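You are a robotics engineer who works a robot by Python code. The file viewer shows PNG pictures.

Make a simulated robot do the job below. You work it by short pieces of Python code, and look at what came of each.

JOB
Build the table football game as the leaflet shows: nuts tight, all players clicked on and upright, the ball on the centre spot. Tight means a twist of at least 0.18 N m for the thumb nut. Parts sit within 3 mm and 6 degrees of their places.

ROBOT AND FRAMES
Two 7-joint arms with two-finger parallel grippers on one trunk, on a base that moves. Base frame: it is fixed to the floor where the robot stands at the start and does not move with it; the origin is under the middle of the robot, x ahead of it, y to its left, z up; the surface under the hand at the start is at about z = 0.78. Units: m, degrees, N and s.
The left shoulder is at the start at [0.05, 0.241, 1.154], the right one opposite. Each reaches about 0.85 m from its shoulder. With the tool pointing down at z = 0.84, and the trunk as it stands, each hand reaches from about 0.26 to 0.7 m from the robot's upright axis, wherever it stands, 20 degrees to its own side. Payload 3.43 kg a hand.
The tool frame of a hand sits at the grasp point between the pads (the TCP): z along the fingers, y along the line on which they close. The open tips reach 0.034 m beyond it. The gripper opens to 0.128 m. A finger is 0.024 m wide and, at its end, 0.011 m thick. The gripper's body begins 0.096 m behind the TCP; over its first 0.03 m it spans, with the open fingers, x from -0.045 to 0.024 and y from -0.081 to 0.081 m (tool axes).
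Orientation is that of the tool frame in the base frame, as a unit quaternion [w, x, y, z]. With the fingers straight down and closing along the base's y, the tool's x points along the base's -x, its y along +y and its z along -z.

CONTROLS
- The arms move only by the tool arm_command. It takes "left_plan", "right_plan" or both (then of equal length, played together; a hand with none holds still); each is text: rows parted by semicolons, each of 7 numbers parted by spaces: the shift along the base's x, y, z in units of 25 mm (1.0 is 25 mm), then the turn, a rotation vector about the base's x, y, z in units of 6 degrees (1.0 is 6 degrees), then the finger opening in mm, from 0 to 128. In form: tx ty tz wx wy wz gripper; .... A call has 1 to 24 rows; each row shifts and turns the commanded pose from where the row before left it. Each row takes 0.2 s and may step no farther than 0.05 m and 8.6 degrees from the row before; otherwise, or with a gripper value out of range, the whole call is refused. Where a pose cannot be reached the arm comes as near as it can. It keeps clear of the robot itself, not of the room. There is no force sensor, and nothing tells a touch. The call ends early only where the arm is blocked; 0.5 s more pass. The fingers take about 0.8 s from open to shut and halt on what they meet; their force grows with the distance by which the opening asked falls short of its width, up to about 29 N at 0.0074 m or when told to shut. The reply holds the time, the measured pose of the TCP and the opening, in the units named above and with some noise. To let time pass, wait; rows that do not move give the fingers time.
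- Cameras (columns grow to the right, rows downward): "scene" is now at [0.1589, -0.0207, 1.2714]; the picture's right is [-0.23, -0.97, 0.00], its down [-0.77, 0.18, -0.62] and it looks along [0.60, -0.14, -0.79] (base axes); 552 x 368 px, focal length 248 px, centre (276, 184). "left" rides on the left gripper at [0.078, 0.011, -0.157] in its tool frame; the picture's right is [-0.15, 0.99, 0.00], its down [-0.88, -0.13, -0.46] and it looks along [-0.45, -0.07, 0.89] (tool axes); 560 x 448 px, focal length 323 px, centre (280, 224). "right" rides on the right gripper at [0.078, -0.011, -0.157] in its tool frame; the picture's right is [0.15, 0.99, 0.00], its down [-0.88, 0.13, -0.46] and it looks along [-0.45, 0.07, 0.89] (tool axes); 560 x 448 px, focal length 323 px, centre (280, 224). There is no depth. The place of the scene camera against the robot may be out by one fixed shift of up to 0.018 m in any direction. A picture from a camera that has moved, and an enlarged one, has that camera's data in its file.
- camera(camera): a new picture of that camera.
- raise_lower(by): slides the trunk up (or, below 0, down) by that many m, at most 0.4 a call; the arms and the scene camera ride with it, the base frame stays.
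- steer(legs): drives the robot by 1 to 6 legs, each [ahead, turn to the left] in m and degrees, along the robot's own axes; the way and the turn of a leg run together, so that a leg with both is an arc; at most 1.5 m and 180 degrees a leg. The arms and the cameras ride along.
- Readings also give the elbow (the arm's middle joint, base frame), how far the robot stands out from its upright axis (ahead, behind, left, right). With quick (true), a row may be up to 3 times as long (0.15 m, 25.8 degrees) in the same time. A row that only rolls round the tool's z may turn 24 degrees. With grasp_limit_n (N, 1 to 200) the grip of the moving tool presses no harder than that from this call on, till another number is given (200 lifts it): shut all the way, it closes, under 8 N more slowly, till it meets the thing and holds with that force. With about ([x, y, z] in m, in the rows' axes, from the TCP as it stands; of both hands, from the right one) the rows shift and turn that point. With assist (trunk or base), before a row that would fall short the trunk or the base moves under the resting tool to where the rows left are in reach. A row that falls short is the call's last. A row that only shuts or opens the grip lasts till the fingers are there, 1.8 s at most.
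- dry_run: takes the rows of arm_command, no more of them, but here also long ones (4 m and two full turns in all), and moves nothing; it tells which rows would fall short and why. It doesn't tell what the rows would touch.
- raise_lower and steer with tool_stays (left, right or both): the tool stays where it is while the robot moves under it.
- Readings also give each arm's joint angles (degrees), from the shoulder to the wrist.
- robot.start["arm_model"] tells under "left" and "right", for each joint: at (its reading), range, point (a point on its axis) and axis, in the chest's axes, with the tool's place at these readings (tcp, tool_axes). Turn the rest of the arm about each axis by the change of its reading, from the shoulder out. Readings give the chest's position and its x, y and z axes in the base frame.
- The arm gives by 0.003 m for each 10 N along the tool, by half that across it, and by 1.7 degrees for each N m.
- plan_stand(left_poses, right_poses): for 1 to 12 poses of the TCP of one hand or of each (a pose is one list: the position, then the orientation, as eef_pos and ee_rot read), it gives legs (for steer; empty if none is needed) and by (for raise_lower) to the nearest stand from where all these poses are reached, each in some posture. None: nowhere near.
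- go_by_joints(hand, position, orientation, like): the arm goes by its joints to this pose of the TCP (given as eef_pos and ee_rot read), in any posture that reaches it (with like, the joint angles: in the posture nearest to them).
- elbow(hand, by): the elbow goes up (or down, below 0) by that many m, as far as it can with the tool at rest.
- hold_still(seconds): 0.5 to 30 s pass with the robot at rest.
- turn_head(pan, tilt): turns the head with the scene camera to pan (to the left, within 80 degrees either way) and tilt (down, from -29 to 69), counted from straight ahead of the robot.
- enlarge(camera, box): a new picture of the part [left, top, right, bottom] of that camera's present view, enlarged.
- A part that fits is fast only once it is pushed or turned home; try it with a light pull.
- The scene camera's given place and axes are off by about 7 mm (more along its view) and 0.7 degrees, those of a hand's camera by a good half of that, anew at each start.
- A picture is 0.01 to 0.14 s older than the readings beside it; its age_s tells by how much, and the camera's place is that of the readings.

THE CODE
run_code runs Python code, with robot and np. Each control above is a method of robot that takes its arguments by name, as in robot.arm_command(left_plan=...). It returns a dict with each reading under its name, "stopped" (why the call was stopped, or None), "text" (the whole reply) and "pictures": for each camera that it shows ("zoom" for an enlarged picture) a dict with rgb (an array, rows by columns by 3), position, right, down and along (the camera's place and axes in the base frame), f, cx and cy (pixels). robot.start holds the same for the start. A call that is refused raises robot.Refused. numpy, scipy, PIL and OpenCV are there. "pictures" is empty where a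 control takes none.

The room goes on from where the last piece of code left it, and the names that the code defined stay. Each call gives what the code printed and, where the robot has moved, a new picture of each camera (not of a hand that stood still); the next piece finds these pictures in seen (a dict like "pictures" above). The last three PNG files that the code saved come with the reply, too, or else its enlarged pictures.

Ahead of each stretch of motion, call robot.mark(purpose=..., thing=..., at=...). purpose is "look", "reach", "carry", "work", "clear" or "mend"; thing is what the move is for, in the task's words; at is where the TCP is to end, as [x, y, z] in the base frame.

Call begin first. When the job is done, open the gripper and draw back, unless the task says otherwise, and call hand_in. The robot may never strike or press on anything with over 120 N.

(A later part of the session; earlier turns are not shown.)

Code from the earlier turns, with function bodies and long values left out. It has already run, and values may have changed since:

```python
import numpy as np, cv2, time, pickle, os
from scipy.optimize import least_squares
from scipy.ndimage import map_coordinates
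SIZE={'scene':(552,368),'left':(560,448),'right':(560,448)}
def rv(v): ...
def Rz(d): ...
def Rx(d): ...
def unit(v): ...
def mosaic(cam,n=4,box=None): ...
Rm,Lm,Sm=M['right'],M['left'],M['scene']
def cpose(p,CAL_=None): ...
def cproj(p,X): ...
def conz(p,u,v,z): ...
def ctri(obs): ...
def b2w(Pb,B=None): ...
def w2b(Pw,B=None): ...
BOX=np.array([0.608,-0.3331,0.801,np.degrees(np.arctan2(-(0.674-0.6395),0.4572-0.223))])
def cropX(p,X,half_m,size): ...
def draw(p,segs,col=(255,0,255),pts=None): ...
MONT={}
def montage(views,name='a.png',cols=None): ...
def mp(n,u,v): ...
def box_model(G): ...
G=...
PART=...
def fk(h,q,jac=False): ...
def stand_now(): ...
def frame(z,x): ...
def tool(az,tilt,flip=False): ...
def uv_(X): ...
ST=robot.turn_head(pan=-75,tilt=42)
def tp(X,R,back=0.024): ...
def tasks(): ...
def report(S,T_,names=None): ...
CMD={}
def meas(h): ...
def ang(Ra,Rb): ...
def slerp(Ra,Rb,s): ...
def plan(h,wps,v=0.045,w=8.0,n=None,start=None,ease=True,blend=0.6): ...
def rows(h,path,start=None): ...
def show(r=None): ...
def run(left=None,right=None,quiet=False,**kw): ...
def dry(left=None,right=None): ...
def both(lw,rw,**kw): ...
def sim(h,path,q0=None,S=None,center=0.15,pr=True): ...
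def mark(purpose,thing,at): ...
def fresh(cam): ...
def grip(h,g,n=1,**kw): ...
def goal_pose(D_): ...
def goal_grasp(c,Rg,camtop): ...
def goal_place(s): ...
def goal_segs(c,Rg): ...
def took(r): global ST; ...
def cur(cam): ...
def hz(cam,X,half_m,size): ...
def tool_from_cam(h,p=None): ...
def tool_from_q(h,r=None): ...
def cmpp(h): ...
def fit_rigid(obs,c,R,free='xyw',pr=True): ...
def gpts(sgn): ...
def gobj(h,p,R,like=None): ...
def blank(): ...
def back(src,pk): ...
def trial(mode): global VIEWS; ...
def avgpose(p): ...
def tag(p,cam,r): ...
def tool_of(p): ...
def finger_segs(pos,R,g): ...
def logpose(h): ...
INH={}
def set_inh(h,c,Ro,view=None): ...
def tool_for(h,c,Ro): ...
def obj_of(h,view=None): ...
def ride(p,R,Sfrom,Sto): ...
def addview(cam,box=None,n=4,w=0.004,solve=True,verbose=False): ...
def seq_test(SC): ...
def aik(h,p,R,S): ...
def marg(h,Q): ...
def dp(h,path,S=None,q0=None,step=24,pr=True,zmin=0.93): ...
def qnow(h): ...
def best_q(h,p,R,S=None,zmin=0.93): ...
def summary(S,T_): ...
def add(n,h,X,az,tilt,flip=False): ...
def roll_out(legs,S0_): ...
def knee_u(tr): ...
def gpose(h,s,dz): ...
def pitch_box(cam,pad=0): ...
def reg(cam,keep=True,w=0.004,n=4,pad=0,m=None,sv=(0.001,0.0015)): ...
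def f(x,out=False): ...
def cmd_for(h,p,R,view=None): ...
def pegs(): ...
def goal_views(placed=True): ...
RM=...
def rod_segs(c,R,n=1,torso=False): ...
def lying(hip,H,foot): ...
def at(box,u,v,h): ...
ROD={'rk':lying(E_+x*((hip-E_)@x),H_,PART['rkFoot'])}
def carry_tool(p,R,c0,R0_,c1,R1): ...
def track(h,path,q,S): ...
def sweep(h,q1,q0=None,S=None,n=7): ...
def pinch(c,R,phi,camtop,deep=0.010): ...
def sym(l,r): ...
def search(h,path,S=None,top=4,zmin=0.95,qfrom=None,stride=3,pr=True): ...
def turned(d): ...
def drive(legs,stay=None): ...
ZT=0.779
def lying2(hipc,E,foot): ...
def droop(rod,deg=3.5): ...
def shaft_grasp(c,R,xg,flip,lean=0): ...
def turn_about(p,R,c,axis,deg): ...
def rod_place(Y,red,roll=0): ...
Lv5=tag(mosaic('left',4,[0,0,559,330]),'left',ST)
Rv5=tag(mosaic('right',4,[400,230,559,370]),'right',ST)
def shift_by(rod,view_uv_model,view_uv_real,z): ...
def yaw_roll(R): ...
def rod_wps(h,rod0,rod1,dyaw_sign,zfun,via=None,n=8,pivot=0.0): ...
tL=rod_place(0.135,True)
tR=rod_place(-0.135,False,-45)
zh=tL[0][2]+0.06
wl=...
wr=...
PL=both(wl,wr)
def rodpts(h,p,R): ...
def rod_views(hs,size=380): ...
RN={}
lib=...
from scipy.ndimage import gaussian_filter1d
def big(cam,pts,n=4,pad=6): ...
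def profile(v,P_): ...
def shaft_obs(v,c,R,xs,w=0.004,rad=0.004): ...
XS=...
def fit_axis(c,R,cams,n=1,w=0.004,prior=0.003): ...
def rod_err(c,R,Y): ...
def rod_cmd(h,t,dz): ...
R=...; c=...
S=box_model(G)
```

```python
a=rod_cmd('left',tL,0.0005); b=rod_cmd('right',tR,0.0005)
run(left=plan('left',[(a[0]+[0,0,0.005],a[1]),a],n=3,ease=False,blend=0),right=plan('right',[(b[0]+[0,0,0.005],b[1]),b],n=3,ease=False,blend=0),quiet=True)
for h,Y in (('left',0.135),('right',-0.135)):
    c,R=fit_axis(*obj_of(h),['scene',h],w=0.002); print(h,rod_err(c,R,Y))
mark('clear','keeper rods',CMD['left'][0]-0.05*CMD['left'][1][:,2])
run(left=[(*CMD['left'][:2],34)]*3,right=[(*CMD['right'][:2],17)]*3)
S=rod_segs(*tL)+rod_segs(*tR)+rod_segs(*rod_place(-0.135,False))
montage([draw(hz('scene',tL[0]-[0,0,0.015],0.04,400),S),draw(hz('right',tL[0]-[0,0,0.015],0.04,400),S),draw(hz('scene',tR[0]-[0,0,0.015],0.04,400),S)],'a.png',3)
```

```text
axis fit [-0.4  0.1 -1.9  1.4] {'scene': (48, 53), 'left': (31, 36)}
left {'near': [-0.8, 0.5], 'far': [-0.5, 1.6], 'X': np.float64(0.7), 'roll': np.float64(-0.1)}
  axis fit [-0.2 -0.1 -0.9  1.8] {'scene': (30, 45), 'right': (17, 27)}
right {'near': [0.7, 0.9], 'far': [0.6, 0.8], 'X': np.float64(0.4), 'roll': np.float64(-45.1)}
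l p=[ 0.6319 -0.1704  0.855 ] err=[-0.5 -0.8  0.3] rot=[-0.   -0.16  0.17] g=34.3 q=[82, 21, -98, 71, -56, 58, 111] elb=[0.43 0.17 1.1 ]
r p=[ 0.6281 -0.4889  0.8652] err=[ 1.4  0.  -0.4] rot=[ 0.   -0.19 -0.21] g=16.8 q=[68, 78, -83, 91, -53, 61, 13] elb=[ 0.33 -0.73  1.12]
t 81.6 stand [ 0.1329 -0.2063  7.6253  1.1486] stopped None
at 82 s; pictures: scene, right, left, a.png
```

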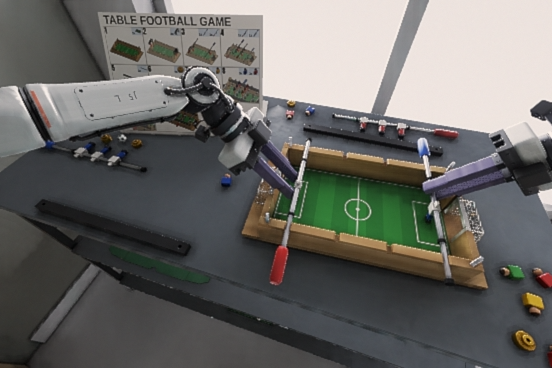

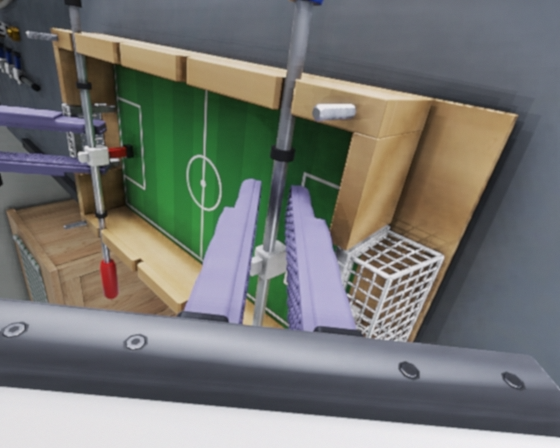

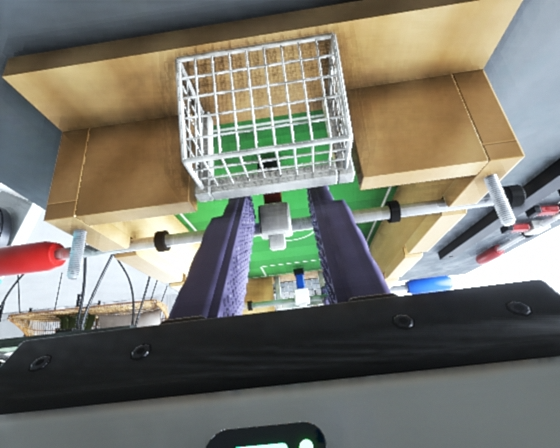

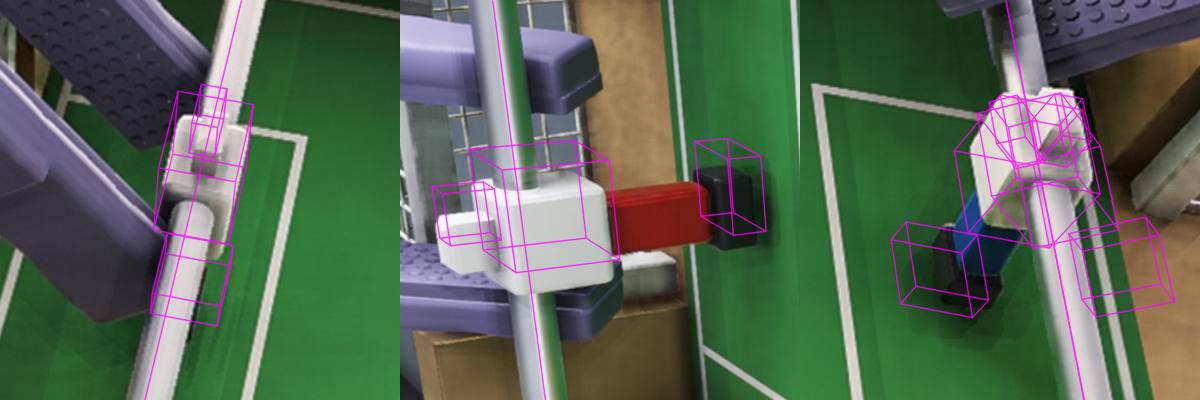

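```python
def fit_axis_views(c,R,views,n=1,w=0.004,prior=0.003,zprior=None):
    c0,R0_=c,R; d=np.zeros(4)
    for it in range(2):
        ob=[o for v in views for o in shaft_obs(v,c,R,XS[n],w if it==0 else 0.0012)]
        def f(d):
            r=[(c0+R0_@[x,d[0]+d[2]*x,d[1]+d[3]*x]-X)@nn/0.0002 for x,v,X,nn in ob]
            z=[((c0+R0_@[x,d[0]+d[2]*x,d[1]+d[3]*x])[2]-zz)/0.0001 for x,zz in (zprior or [])]
            return np.r_[r,d[:2]/prior,d[2:]/(prior*6),z]
        d=least_squares(f,d,x_scale=0.001,loss='soft_l1').x; d=least_squares(f,d,x_scale=0.001,loss='cauchy').x
        c=c0+R0_@[0,d[0],d[1]]; R=R0_@rv([0,-d[3],d[2]])
    e=np.abs(f(d)[:len(ob)]); print('  axis fit',np.round(d*1000,1),[(v['cam'],int(sum((o[1] is v) and ee<2 for o,ee in zip(ob,e))),sum(o[1] is v for o in ob)) for v in views])
    return c,R
Sv6=tag(mosaic('scene',4,[20,95,470,190]),'scene',ST); Sv6['dv']=cur('scene').get('dv',np.zeros(6))
hipc=conz(Lv5,109*4,134*4,ZT+0.015); E_=conz(Lv5,270*4,106*4,ZT+0.0065); ROD['b3']=droop(lying2(hipc,E_,PART['b3Foot']+[0.02,0,0]))
ROD['b3']=fit_axis_views(*ROD['b3'],[Sv6,Lv5,Sm],3,w=0.005,zprior=[(-0.14,ZT+0.0068),(0.14,ZT+0.0092)]); print(ROD['b3'][0])
hipc=conz(Sv6,381.5*4,124*4,ZT+0.015); E_=conz(Sv6,333*4,117.5*4,ZT+0.0065); ROD['r3']=droop(lying2(hipc,E_,PART['r3Foot']))
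ROD['r3']=fit_axis_views(*ROD['r3'],[Sv6,Rv5,Sm],3,w=0.008,prior=0.01,zprior=[(-0.14,ZT+0.0068),(0.14,ZT+0.0092)]); print(ROD['r3'][0],uv_(ROD['r3'][0]))
S=rod_segs(*ROD['b3'],3)+rod_segs(*ROD['r3'],3); c,R=ROD['b3']; c2,R2=ROD['r3']
montage([draw(cropX(v,X,0.085,(700,350)),S) for v,X in ((Lv5,c-R[:,2]*0.015),(Sv6,c-R[:,2]*0.015),(Sv6,c2-R2[:,2]*0.015),(Rv5,c2-R2[:,2]*0.015+R2[:,0]*0.05))],'a.png',2)
```

```text
axis fit [ -4.1   0.6 -37.3  11. ] [('scene', 9, 26), ('left', 12, 30), ('scene', 17, 32)]
[0.7144 0.3357 0.7911]
  axis fit [-1.6  6.4 26.7 44.7] [('scene', 14, 39), ('right', 15, 16), ('scene', 35, 39)]
[ 0.932  -0.4415  0.7889] [ 1.004 -0.235  0.789]
at 82 s; pictures: a.png
```

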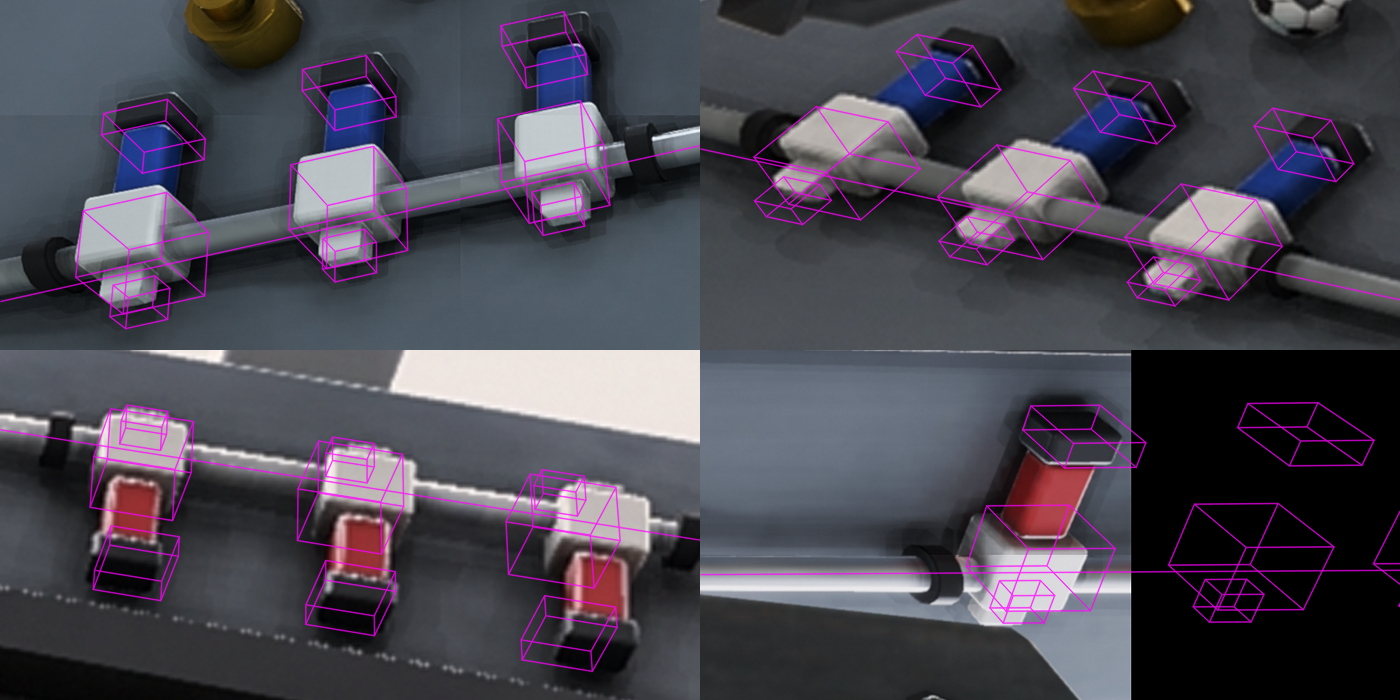

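```python
MA=MONT['a']
B3=[[((80,253),(779,141)),((163,241),(856,155)),((167,188),(908,105)),((87,199),(834,93))],[((296,213),(962,189)),((378,200),(1039,204)),((378,147),(1088,151)),((299,160),(1014,139))],[((518,170),(1150,238)),((603,157),(1231,254)),((598,103),(1275,199)),((516,116),(1197,185))]]
cs=[]
for hp in B3:
    X=[ctri([mp(MA,*a),mp(MA,*b)]) for a,b in hp]; print(np.mean([x[0] for x in X],0),[x[1][1] for x in X],np.mean([conz(*mp(MA,*a),ZT+0.015) for a,b in hp],0),np.mean([conz(*mp(MA,*b),ZT+0.015) for a,b in hp],0))
    cs.append(np.mean([conz(*mp(MA,*a),ZT+0.015) for a,b in hp],0))
print(np.linalg.norm(cs[0]-cs[2])/2)
R3=[[(108,411),(186,421),(182,460),(100,450)],[(331,448),(412,458),(411,497),(325,487)],[(560,485),(642,495),(647,535),(558,524)]]
cr=[np.mean([conz(*mp(MA,*a),ZT+0.015) for a in hp],0) for hp in R3]; print(cr,np.linalg.norm(cr[0]-cr[2])/2)
blank()
```

```text
[0.7352 0.3858 0.7962] [0.37, 0.92, 2.61, 1.02] [0.7373 0.3873 0.794 ] [0.7389 0.3897 0.794 ]
[0.7252 0.3347 0.7944] [0.66, 0.36, 2.34, 0.99] [0.7254 0.335  0.794 ] [0.7266 0.336  0.794 ]
[0.7135 0.2815 0.7945] [0.97, 0.19, 1.97, 0.71] [0.7138 0.2817 0.794 ] [0.7146 0.2824 0.794 ]
0.05409332760046399
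[array([ 0.9411, -0.3917,  0.794 ]), array([ 0.9304, -0.4444,  0.794 ]), array([ 0.92  , -0.4972,  0.794 ])] 0.05377440115983011
at 82 s; pictures: z.png
```

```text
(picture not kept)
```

```python
RM['pitch']=0.054
XS[3]=[x for x in np.arange(-0.132,0.138,0.004) if abs(x)>0.082 or 0.014<abs(x)<0.040]
ROD['b3']=droop(lying2(np.array([0.7257,0.3353,0.794]),np.array([0.7257,0.3353,0.794])-(cs[0]-cs[2])*2,PART['b3Foot']+[0.02,0,0]))
ROD['r3']=droop(lying2(cr[1],cr[1]+(cr[0]-cr[2])*2,PART['r3Foot']))
def pinch(c,R,phi,camtop,deep=0.009,off=0.018):
    b=R[:,1]*np.sign(R[2,1]); z=-(R[:,2]*np.cos(np.radians(phi))+b*np.sin(np.radians(phi))); w=b*np.cos(np.radians(phi))-R[:,2]*np.sin(np.radians(phi))
    return c+w*off+z*(deep-0.034),frame(z,w if camtop else -w)
def try_rod(h,rod,grasp,target,sgn,S=None,pre=None,zs=(0.86,0.945,0.945),srch=True):
    keep=INH.get(h); p,R=grasp; INH[h]=(R.T@(rod[0]-p),R.T@rod[1]); st=(p-0.035*R[:,2]+[0,0,0.02],R,40)
    pa=plan(h,[(p,R)],start=st); pb=plan(h,[(p+[0,0,0.06],R)]+rod_wps(h,rod,target,sgn,lambda s:np.interp(s,[0,0.3,0.8,1],[*zs,target[0][2]+0.06]))+[tool_for(h,*target)],start=pa[-1])
    if pre is not None: sim(h,pre+plan(h,[st],start=pre[-1])+pa+pb,S=S)
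    o=search(h,[st]+pa+pb,S,top=2) if srch else None
    print('    final tool z',np.round(Rz(-BOX[3])@pb[-1][1][:,2],2)); INH[h]=keep; return o
R_=CMD['left'][1]; outL=plan('left',[(CMD['left'][0]-0.05*R_[:,2]+R_[:,0]*0.002,None),(CMD['left'][0]-0.07*R_[:,2]+[0,0.02,0.04],None)])
for roll in (40,30):
    for ct in (True,False):
        print('b3',roll,ct); try_rod('left',ROD['b3'],pinch(*ROD['b3'],40,ct),rod_place(0.045,False,-roll),-1,pre=outL)
ST_T=turned(47)
for ct in (True,False):
    for roll in (100,):
        g=pinch(*ROD['r3'],112,ct,deep=-0.005,off=0.006); print('r3',ct,roll,g[0],g[1][:,2],g[1][:,0]); try_rod('right',ROD['r3'],g,rod_place(-0.045,True,-roll),-1,S=ST_T)
```

```text
b3 40 True
sim left n=42 end=[84, -21, -90, 47, -95, 88, -38] margin=2@40 err=2.1 jump=20 elbz=1.09
   none
    final tool z [-0.  0. -1.]
b3 40 False
sim left n=38 end=[84, -21, -90, 47, -95, 88, 142] margin=2@36 err=2.2 jump=25 elbz=1.10
   none
    final tool z [-0.  0. -1.]
b3 30 True
sim left n=42 end=[80, -21, -85, 49, -109, 96, -33] margin=2@39 err=55.6 jump=22 elbz=1.09
   none
    final tool z [-0.    0.17 -0.98]
b3 30 False
sim left n=38 end=[82, -21, -88, 50, -105, 95, 147] margin=2@35 err=51.2 jump=31 elbz=1.10
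   none
    final tool z [-0.    0.17 -0.98]
r3 True 100 [ 0.9132 -0.4415  0.8196] [ 0.4239 -0.0749 -0.9026] [-0.8888  0.157  -0.4305]
   m=10 ez=1.16 jump=12 [113, 76, -131, 80, -103, 56, -125] -> [122, 83, -131, 127, -94, 92, -4] elb [ 0.55 -0.57  1.17]
   m=5 ez=1.21 jump=10 [-46, 117, 10, 80, -86, 40, -124] -> [-24, 131, -3, 127, -75, 56, -7] elb [ 0.56 -0.53  1.24]
    final tool z [-0.   -0.21 -0.98]
r3 False 100 [ 0.9132 -0.4415  0.8196] [ 0.4239 -0.0749 -0.9026] [ 0.8888 -0.157   0.4305]
   m=10 ez=1.16 jump=12 [113, 76, -131, 80, 77, -56, -125] -> [122, 83, -131, 127, 86, -92, -4] elb [ 0.55 -0.57  1.17]
   m=5 ez=1.21 jump=10 [-46, 117, 10, 80, 94, -40, -124] -> [-24, 131, -3, 127, 105, -56, -7] elb [ 0.56 -0.53  1.24]
    final tool z [-0.   -0.21 -0.98]
at 82 s; pictures: none, as the robot has not moved
```

```python
for ct in (True,False):
    print('b3',ct); try_rod('left',ROD['b3'],pinch(*ROD['b3'],40,ct),rod_place(0.045,False,-65),-1,pre=outL,srch=False)
gR=pinch(*ROD['r3'],112,True,deep=-0.005,off=0.006)
pw,Rw=ride(gR[0]-0.06*gR[1][:,2]+[-0.03,0,0.10],gR[1],ST_T,stand_now()); print(pw)
R_=CMD['right'][1]
pr=plan('right',[(CMD['right'][0]-0.04*R_[:,2],None),(CMD['right'][0]-0.06*R_[:,2]+[0.02,-0.02,0.05],None,30),(pw,Rw,32)]); sim('right',pr)
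```

```text
b3 True
sim left n=42 end=[87, -2, -97, 65, -73, 64, -44] margin=21@41 err=0.3 jump=20 elbz=1.09
    final tool z [-0.   -0.42 -0.91]
b3 False
sim left n=38 end=[91, -2, -103, 65, -65, 60, 134] margin=18@25 err=0.1 jump=8 elbz=1.10
    final tool z [-0.   -0.42 -0.91]
[ 0.6724 -0.7425  0.9738]
sim right n=24 end=[90, 86, -83, 93, -110, 81, -128] margin=7@11 err=0.0 jump=8 elbz=1.13
at 82 s; pictures: none, as the robot has not moved
```

```python
gL=pinch(*ROD['b3'],40,False); R_=CMD['left'][1]
pl=plan('left',[(CMD['left'][0]-0.045*R_[:,2]+R_[:,0]*0.002,None),(CMD['left'][0]-0.07*R_[:,2]+[0,0.03,0.04],None),(gL[0]-0.035*gL[1][:,2]+[0,0,0.02],gL[1],34)])
sim('left',pl); dry(left=pl,right=pr)
mark('reach','blue three-man rod',gL[0])
run(left=pl,right=pr)
reg('scene',keep=False)
c,R=ROD['b3']; S=rod_segs(c,R,3)+rod_segs(*tL)+rod_segs(*rod_place(-0.135,False))
montage([draw(hz('left',c-R[:,2]*0.012,0.07,(700,400)),S),draw(hz('scene',c-R[:,2]*0.012,0.085,(700,400)),S),draw(hz('scene',tL[0]-[0,0,0.015],0.05,(700,400)),S),draw(hz('scene',tR[0]-[0,0,0.015],0.05,(700,400)),S)],'a.png',2)
```

```text
sim left n=15 end=[83, 68, -104, 72, -60, 27, 146] margin=26@14 err=0.0 jump=6 elbz=1.11
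DRY every row is in reach
l p=[0.6906 0.3399 0.8623] err=[ 0.1 -2.5  0.9] rot=[-0.   -0.14 -0.1 ] g=34.3 q=[80, 68, -101, 72, -62, 26, 146] elb=[0.24 0.34 1.13]
r p=[ 0.6749 -0.7441  0.9745] err=[ 2.5 -1.6  0.7] rot=[ 0.24 -0.19 -0.05] g=32.0 q=[86, 85, -80, 92, -110, 80, -128] elb=[ 0.3  -0.73  1.16]
t 86.9 stand [ 0.1316 -0.2059  7.6253  1.1553] stopped None
scene reg n 231 of 231 med 0.059 dv [ 0.14  0.22  0.07 -0.05 -0.01  0.02]
at 87 s; pictures: scene, right, left, a.png
```

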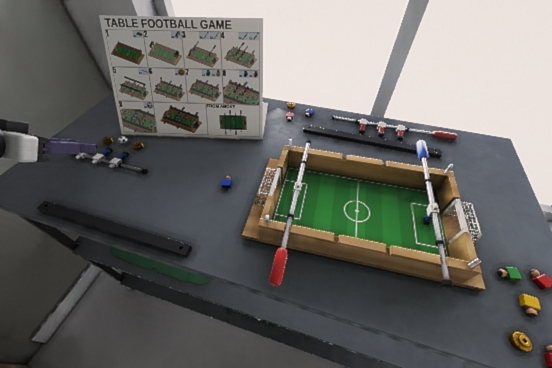

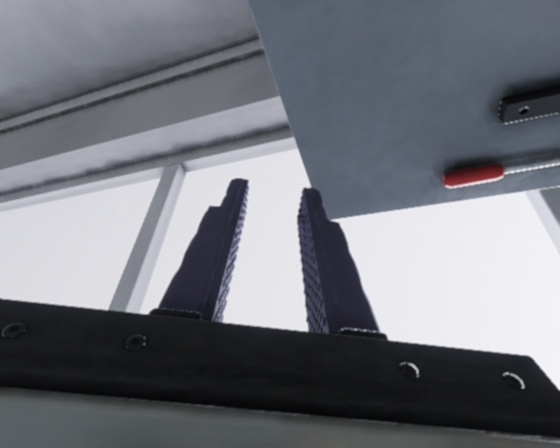

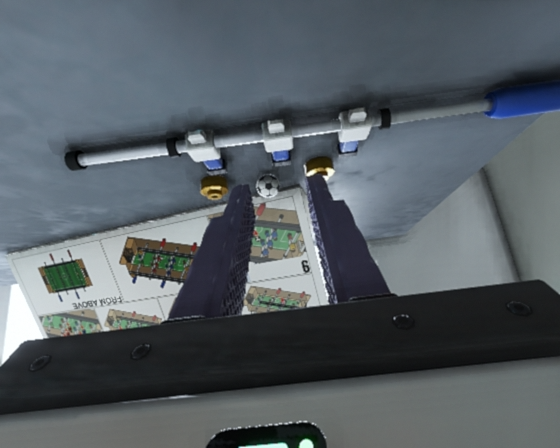

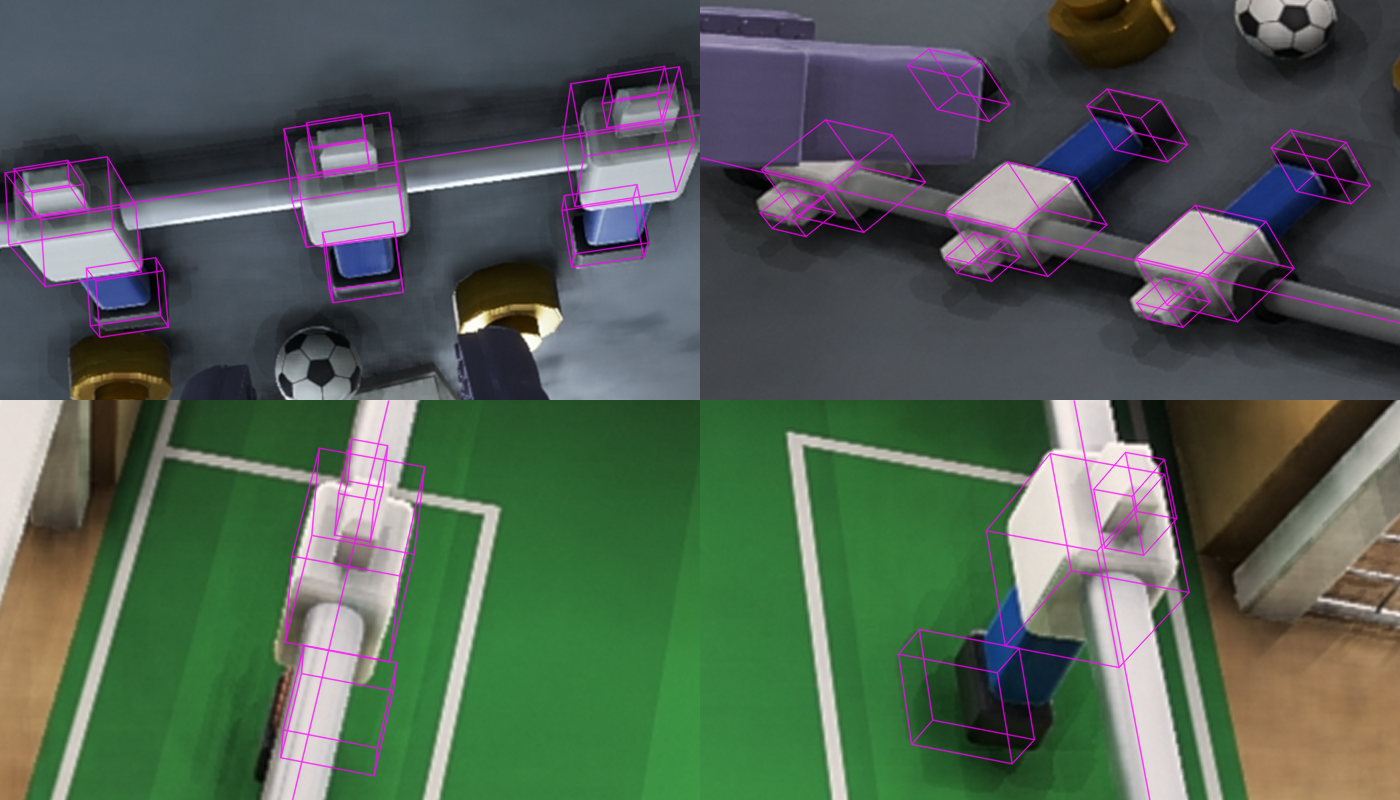

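```python
Lv6=tag(mosaic('left',4,[190,150,345,210]),'left',ST)
ROD['b3']=(ROD['b3'][0]+ROD['b3'][1][:,0]*0.0016+[0,0,0.0012],ROD['b3'][1])
gL=pinch(*ROD['b3'],40,False); a=cmd_for('left',*gL)
run(left=plan('left',[(a[0]-0.012*gL[1][:,2]+[0,0,0.003],a[1],32),(*a,32)],n=5,blend=0.1),quiet=True)
c,R=ROD['b3']; S=rod_segs(c,R,3); v0=draw(hz('left',c-R[:,2]*0.005,0.04,(500,400)),S)
grip('left',0); logpose('left')
montage([v0,draw(hz('left',c-R[:,2]*0.005,0.04,(500,400)),S),draw(hz('scene',c-R[:,2]*0.012,0.07,(500,400)),S)],'a.png',3)
```

```text
l p=[0.7141 0.3397 0.8175] err=[-1.3 -1.4 -0.3] rot=[-0.14  0.13  0.37] g=19.3 q=[72, 60, -97, 61, -55, 25, 138] elb=[0.28 0.32 1.1 ]
r p=[ 0.6749 -0.744   0.9745] err=[ 2.5 -1.5  0.7] rot=[ 0.24 -0.19 -0.05] g=32.0 q=[86, 85, -80, 92, -110, 80, -128] elb=[ 0.3  -0.73  1.16]
t 89.4 stand [ 0.1316 -0.2059  7.6253  1.1553] stopped None
left tool-cmd [-1.1 -0.8  0. ] [-0.06  0.17  0.32] cam-read [0.5 1.4 1. ]
at 89 s; pictures: scene, left, a.png
```

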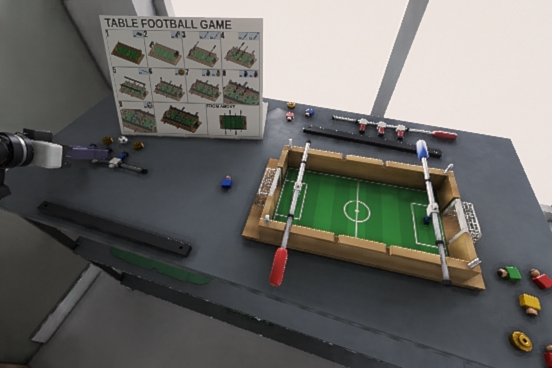

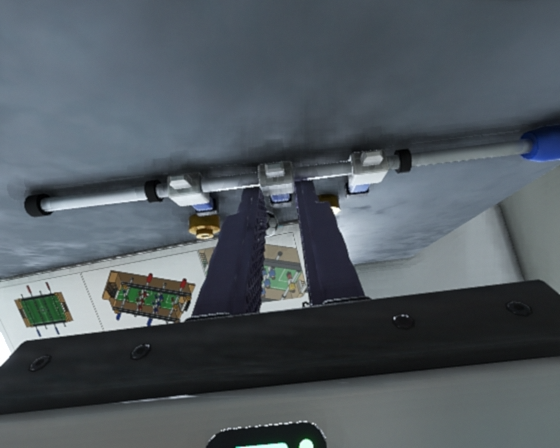

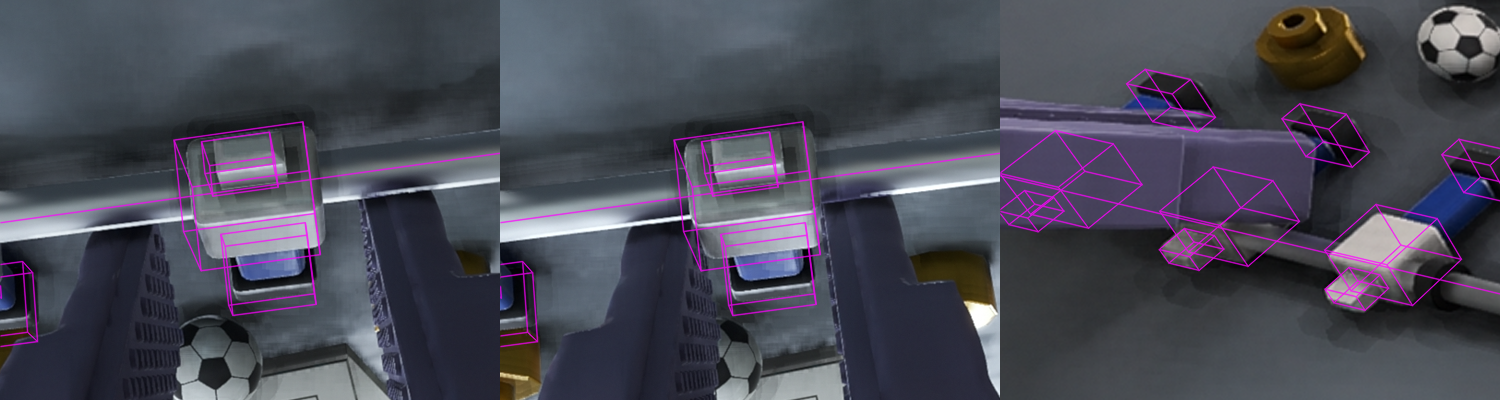

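```python
set_inh('left',ROD['b3'][0]+ROD['b3'][1][:,0]*0.0005,ROD['b3'][1]); RN['left']=3
tB=rod_place(0.045,False,-65); zh=tB[0][2]+0.045
wl=[(CMD['left'][0]+[-0.015,0,0.06],None)]+rod_wps('left',ROD['b3'],tB,-1,lambda s:np.interp(s,[0,0.3,0.85,1],[0.86,0.94,0.94,zh]),via=[-0.07,0,0])
pl=plan('left',wl); sim('left',pl); dry(left=pl)
pts=np.concatenate([rodpts('left',p,R) for p,R,g in pl]); print(len(pl),pts[pts[:,1]>-0.13][:,0].max())
mark('carry','blue three-man rod',tool_for('left',*tB)[0])
run(left=pl)
reg('left',keep=False)
c,R=fit_axis(*obj_of('left'),['scene','left'],3); print(rod_err(c,R,0.045)); set_inh('left',c,R)
rod_views(['left'])
```

```text
sim left n=18 end=[93, -2, -98, 66, -67, 65, 137] margin=9@10 err=0.1 jump=11 elbz=1.11
DRY every row is in reach
18 0.7987691350083208
l p=[ 0.6138 -0.2931  0.9211] err=[-0.3 -1.7 -0.4] rot=[ 0.06 -0.05  0.1 ] g=19.3 q=[92, -2, -97, 66, -69, 66, 137] elb=[0.46 0.06 1.16]
r p=[ 0.6749 -0.7439  0.9745] err=[ 2.5 -1.4  0.7] rot=[ 0.21 -0.3  -0.05] g=32.0 q=[86, 85, -80, 92, -110, 80, -127] elb=[ 0.3  -0.74  1.16]
t 93.7 stand [ 0.1321 -0.2062  7.6253  1.1562] stopped None
left reg n 159 of 159 med 0.04 dv [-0.99  0.65 -0.85 -1.17 -0.2   1.21]
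  axis fit [  0.9  -1.5  -8.4 -21.8] {'scene': (15, 27), 'left': (37, 40)}
{'near': [-0.9, 42.8], 'far': [-5.3, 42.7], 'X': np.float64(-0.0), 'roll': np.float64(-65.0)}
at 94 s; pictures: scene, left, a.png
```

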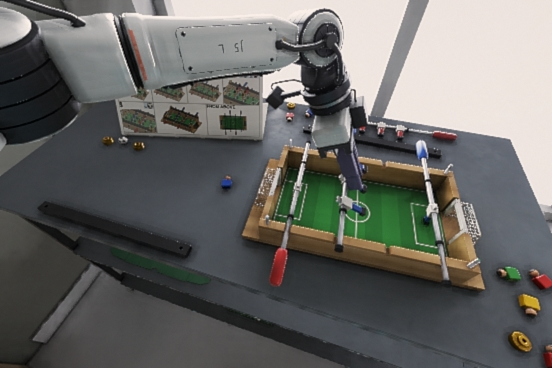

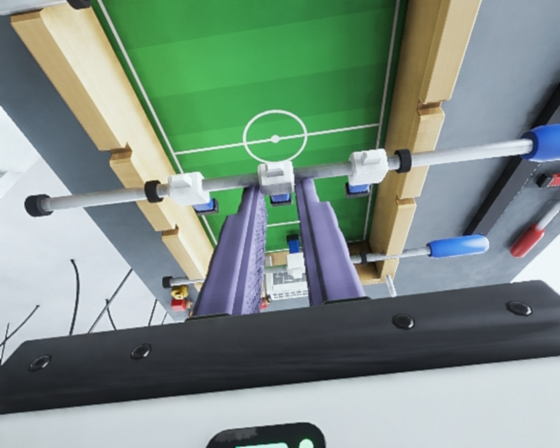

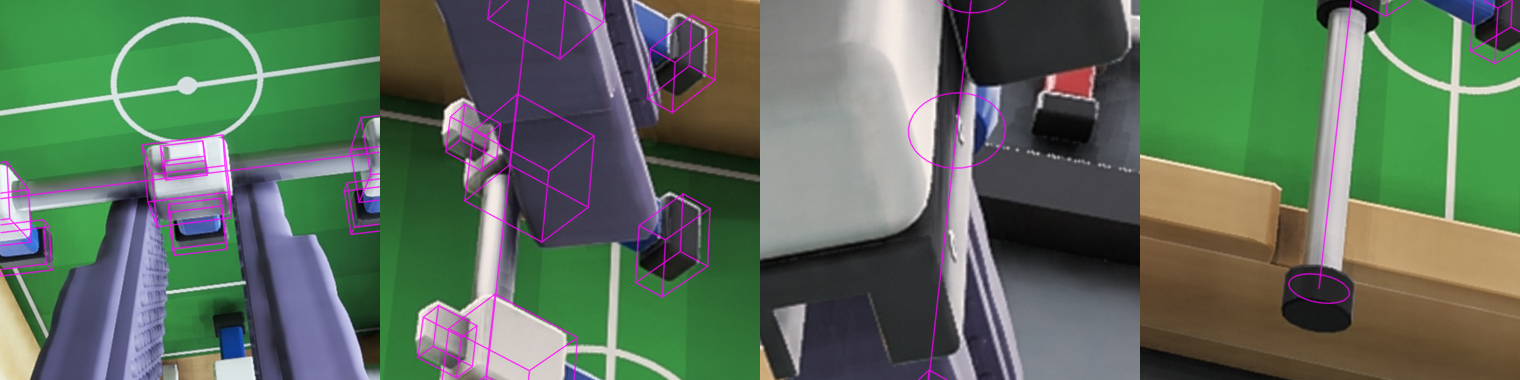

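```python
run(left=plan('left',[rod_cmd('left',tB,0.008)],n=4),quiet=True)
reg('left',keep=False)
print(rod_err(*obj_of('left'),0.045)); c,R=fit_axis(*obj_of('left'),['scene','left'],3,w=0.002); print(rod_err(c,R,0.045)); set_inh('left',c,R)
S=box_model(G)+rod_segs(c,R,3)
montage([draw(hz(cm,b2w([x,0.045,0.052]),0.025,380),S) for cm in ('scene','left') for x in (-0.106,0.106)],'a.png',4)
```

```text
left reg n 142 of 142 med 0.041 dv [-0.21  0.47  0.47 -0.13  0.45 -0.9 ]
{'near': [0.7, 9.0], 'far': [-0.7, 8.5], 'X': np.float64(-0.3), 'roll': np.float64(-65.1)}
  axis fit [-0.4  1.3 -5.5 12.6] {'scene': (27, 33), 'left': (39, 40)}
{'near': [0.7, 8.9], 'far': [1.2, 10.5], 'X': np.float64(-0.3), 'roll': np.float64(-65.1)}
at 95 s; pictures: scene, left, a.png
```

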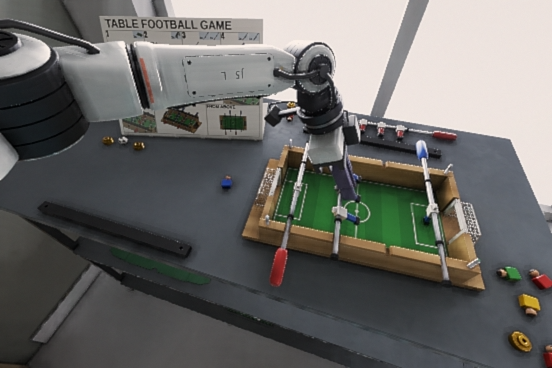

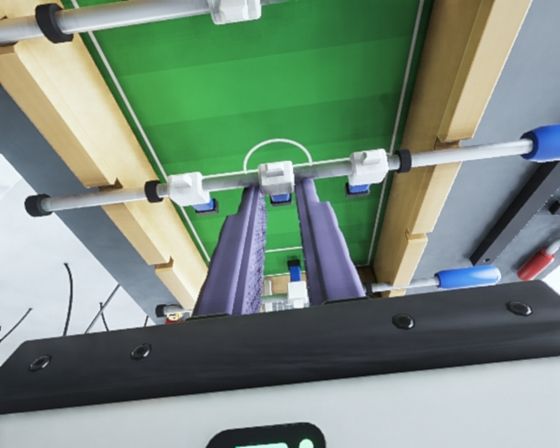

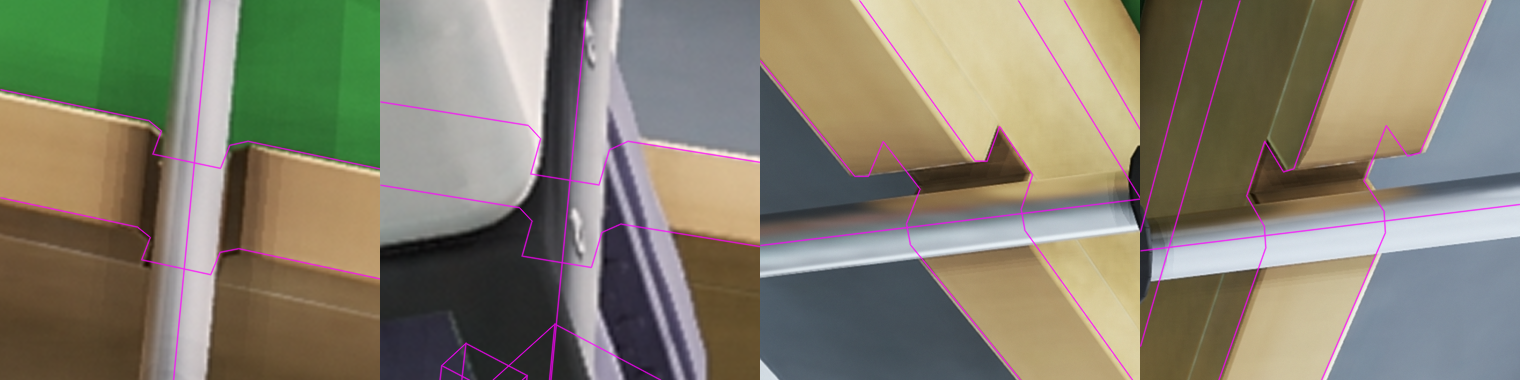

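```python
a=rod_cmd('left',tB,0.0008)
run(left=plan('left',[(a[0]+[0,0,0.006],a[1]),a],n=4,ease=False,blend=0),quiet=True)
c,R=fit_axis(*obj_of('left'),['scene','left'],3,w=0.002); print(rod_err(c,R,0.045))
S_N=turned(0); Rr1=tool(-12,0); p1=np.array([0.526,0.199,0.96])
pw,Rw=ride(p1,Rr1,S_N,stand_now()); print(pw)
mark('clear','blue three-man rod',pw)
run(left=[(*CMD['left'][:2],33)]*3,quiet=True)
R_=CMD['left'][1]
pl=plan('left',[(CMD['left'][0]-0.04*R_[:,2]-R_[:,0]*0.002,None),(CMD['left'][0]-0.06*R_[:,2]+[0,0.03,0.045],None),(pw,Rw,45)]); sim('left',pl)
pl2=plan('left',[(CMD['left'][0]-0.04*R_[:,2]-R_[:,0]*0.002,None),(CMD['left'][0]-0.06*R_[:,2]+[0,0.03,0.045],None),(pw,Rw@Rz(180),45)]); sim('left',pl2)
blank()
```

```text
axis fit [-1.   2.2 -2.9  7.9] {'scene': (22, 34), 'left': (34, 38)}
{'near': [0.2, 2.0], 'far': [1.9, 5.1], 'X': np.float64(1.5), 'roll': np.float64(-65.2)}
[0.3652 0.3085 0.96  ]
sim left n=17 end=[-5, 145, -33, 118, -39, 44, 170] margin=2@8 err=96.4 jump=153 elbz=1.15
sim left n=17 end=[104, 101, -94, 118, -88, 100, 18] margin=15@16 err=0.0 jump=14 elbz=1.15
at 97 s; pictures: scene, left, z.png
```

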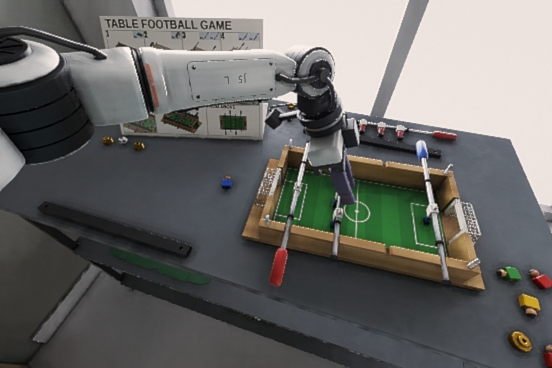

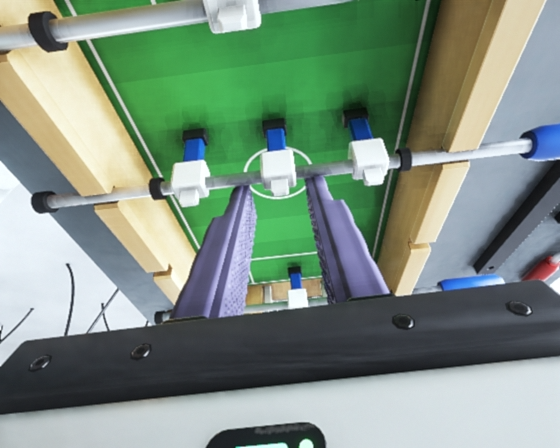

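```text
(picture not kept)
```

```python
pw,Rw=ride(np.array([0.53,0.17,0.96]),tool(-102,0),S_N,stand_now())
pl=plan('left',[(CMD['left'][0]-0.04*R_[:,2]-R_[:,0]*0.002,None),(CMD['left'][0]-0.06*R_[:,2]+[0,0.03,0.045],None),(pw,Rw,45)]); q=sim('left',pl); print(fk('left',q)[2][3]); dry(left=pl)
run(left=pl,quiet=True)
reg('scene',keep=False)
c,R=fit_axis(*rod_place(0.045,False),['scene'],3,w=0.002,prior=0.001); print(rod_err(c,R,0.045))
vs=[hz('scene',b2w([x,0.045,0.052]),0.025,330) for x in (-0.106,0.106)]
mark('reach','red three-man rod',gR[0])
drive([[0,27]])
montage(vs,'a.png',4)
```

```text
sim left n=17 end=[113, 98, -103, 121, -88, 100, 114] margin=15@16 err=0.0 jump=8 elbz=1.14
[ 0.0303  0.5508 -0.0132]
DRY every row is in reach
scene reg n 227 of 227 med 0.053 dv [ 0.06  0.18 -0.01 -0.04 -0.1   0.07]
  axis fit [ 0.5 -0.1  0.3 -0. ] {'scene': (33, 39)}
{'near': [0.5, -0.1], 'far': [0.6, -0.1], 'X': np.float64(-0.0), 'roll': np.float64(0.0)}
l p=[0.1309 0.3395 0.9608] err=[-1.1 -1.2  0.8] rot=[-0.1   0.05  0.23] g=45.0 q=[109, 98, -98, 121, -87, 100, 114] elb=[-0.16  0.27  1.14]
r p=[ 0.8578 -0.4413  0.9747] err=[1.8 1.3 0.9] rot=[ 0.29 -0.06 -0.21] g=32.0 q=[86, 85, -80, 92, -110, 81, -128] elb=[ 0.52 -0.61  1.15]
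t 102.8 stand [ 0.1336 -0.2064 34.3813  1.1527] stopped None
[0.503, 0.28, 0.61, 0.64] u,v [ 0.174 -0.174  0.   ] delta 46.6
at 103 s; pictures: scene, right, left, a.png
```

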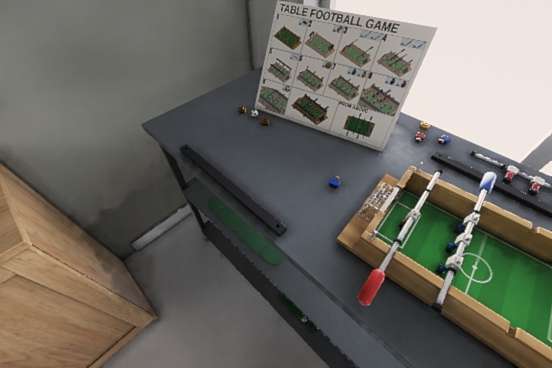

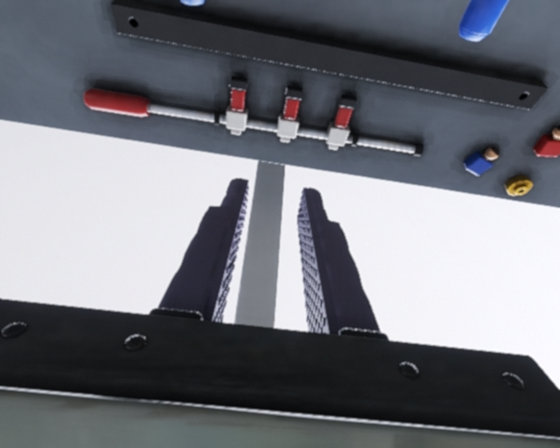

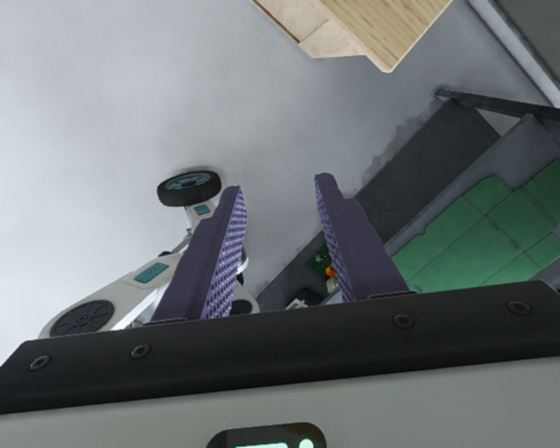

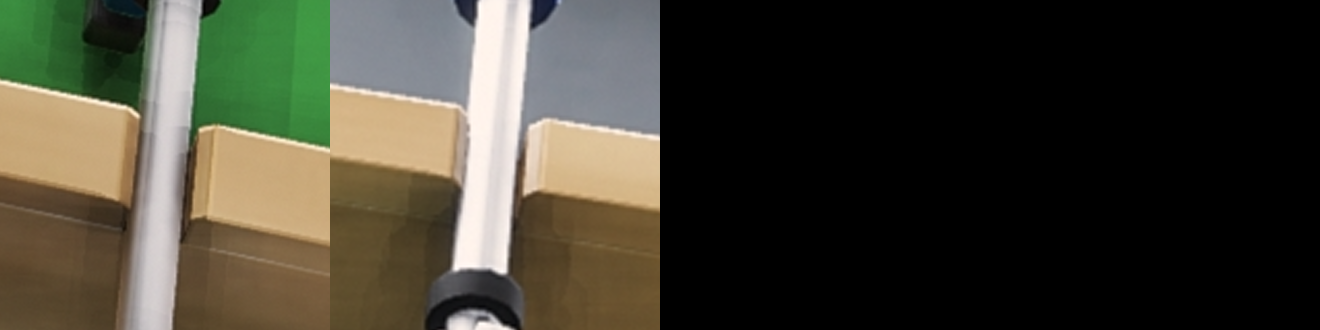

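```python
took(robot.turn_head(pan=-45,tilt=46))
Rv6=tag(mosaic('right',4,[0,0,559,220]),'right',ST)
Sv7=reg('scene',keep=False)
c2,R2=ROD['r3']; S=rod_segs(c2,R2,3)
montage([draw(cropX(Rv6,c2-R2[:,2]*0.015,0.085,(700,350)),S),draw(hz('scene',c2-R2[:,2]*0.015,0.085,(700,350)),S)],'a.png',2)
```

```text
scene reg n 209 of 209 med 0.067 dv [ 0.51 -0.02 -0.02 -0.21 -0.07 -0.16]
at 104 s; pictures: scene, a.png
```

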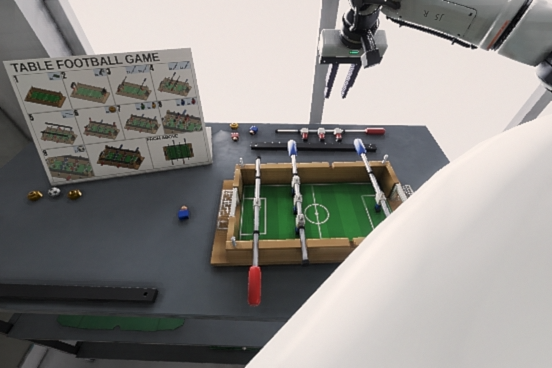

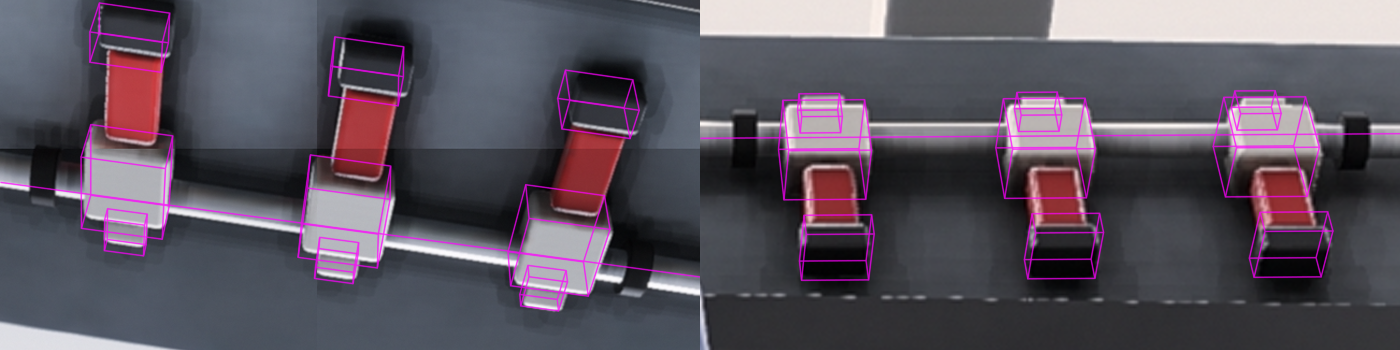

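```python
def lowest(p,R): return min((p+R@[sx*0.012,sy*0.02,0.034])[2] for sx in (1,-1) for sy in (1,-1))-ZT
gR=pinch(*ROD['r3'],100,True,deep=-0.001,off=0.018); print(lowest(*gR),gR[1][:,2])
for roll in (90,80,72):
    print(roll); try_rod('right',ROD['r3'],gR,rod_place(-0.045,True,-roll),-1,pre=[tuple(CMD['right'])],srch=False)
pr=plan('right',[(gR[0]-0.035*gR[1][:,2],gR[1],32)]); dry(right=pr)
run(right=pr)
montage([draw(hz('right',c2-R2[:,2]*0.012,0.07,(700,400)),S),draw(hz('scene',c2-R2[:,2]*0.015,0.085,(700,400)),S+finger_segs(*gR,0.032))],'a.png',2)
```

```text
0.0019690090047205233 [ 0.2299 -0.0406 -0.9724]
90
sim right n=23 end=[80, 84, -88, 127, -97, 94, -4] margin=7@17 err=0.1 jump=12 elbz=1.11
    final tool z [-0.   -0.17 -0.98]
80
sim right n=23 end=[81, 74, -92, 122, -97, 103, 2] margin=2@18 err=0.1 jump=13 elbz=1.11
    final tool z [-0.   -0.34 -0.94]
72
sim right n=23 end=[95, 66, -110, 118, -93, 103, 5] margin=2@17 err=0.1 jump=14 elbz=1.11
    final tool z [-0.   -0.47 -0.88]
DRY every row is in reach
l p=[0.1305 0.3395 0.9608] err=[-1.5 -1.2  0.8] rot=[-0.1   0.05  0.23] g=45.0 q=[109, 98, -98, 121, -87, 100, 114] elb=[-0.16  0.27  1.14]
r p=[ 0.9026 -0.4388  0.8512] err=[0.9 0.6 0.3] rot=[ 0.4   0.09 -0.11] g=32.0 q=[76, 69, -83, 61, -99, 71, -142] elb=[ 0.57 -0.54  1.12]
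t 105.5 stand [ 0.1336 -0.2063 34.41    1.1527] stopped None
at 105 s; pictures: scene, right, a.png
```

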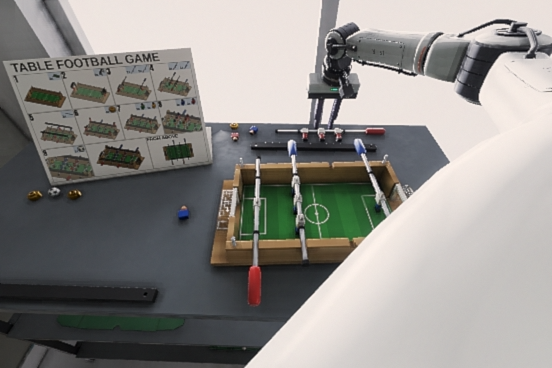

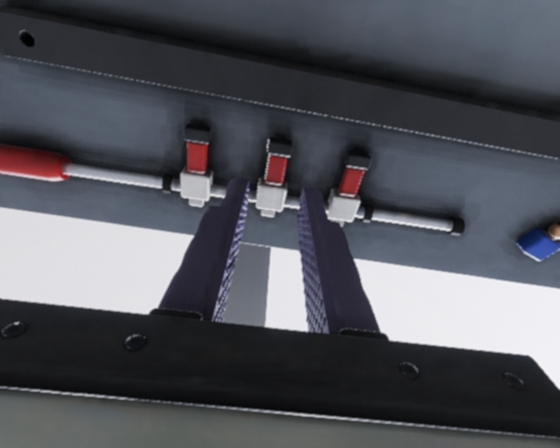

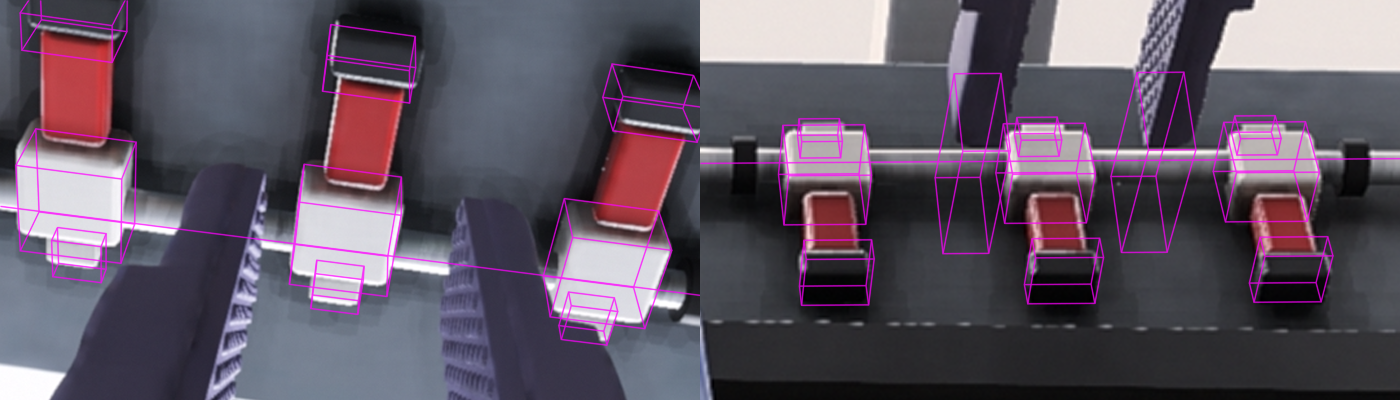

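```python
Rv7=tag(mosaic('right',4,[0,0,559,270]),'right',ST)
ROD['r3']=(ROD['r3'][0]-ROD['r3'][1][:,2]*0.0008-ROD['r3'][1][:,0]*0.0003,ROD['r3'][1])
gR=pinch(*ROD['r3'],100,True,deep=-0.0012,off=0.0178); a=cmd_for('right',*gR)
run(right=plan('right',[(*a,32)],n=4),quiet=True)
c2,R2=ROD['r3']; S=rod_segs(c2,R2,3); v0=draw(hz('right',c2-R2[:,2]*0.012,0.045,(500,400)),S)
grip('right',0); logpose('right')
montage([v0,draw(hz('right',c2-R2[:,2]*0.012,0.045,(500,400)),S),draw(hz('scene',c2-R2[:,2]*0.012,0.045,(500,400)),S)],'a.png',3)
```

```text
l p=[0.1305 0.3395 0.9608] err=[-1.5 -1.2  0.8] rot=[-0.1   0.05  0.23] g=45.0 q=[109, 98, -98, 121, -87, 100, 114] elb=[-0.16  0.27  1.14]
r p=[ 0.9082 -0.4386  0.8171] err=[0.9 2.2 0.6] rot=[ 0.2   0.2  -0.15] g=19.2 q=[72, 66, -84, 56, -99, 67, -144] elb=[ 0.58 -0.53  1.11]
t 107.4 stand [ 0.1336 -0.2063 34.41    1.1527] stopped None
right tool-cmd [1.5 1.5 1. ] [ 0.16  0.14 -0.22] cam-read [ 1.2 -1.1  0.7]
at 107 s; pictures: scene, right, a.png
```

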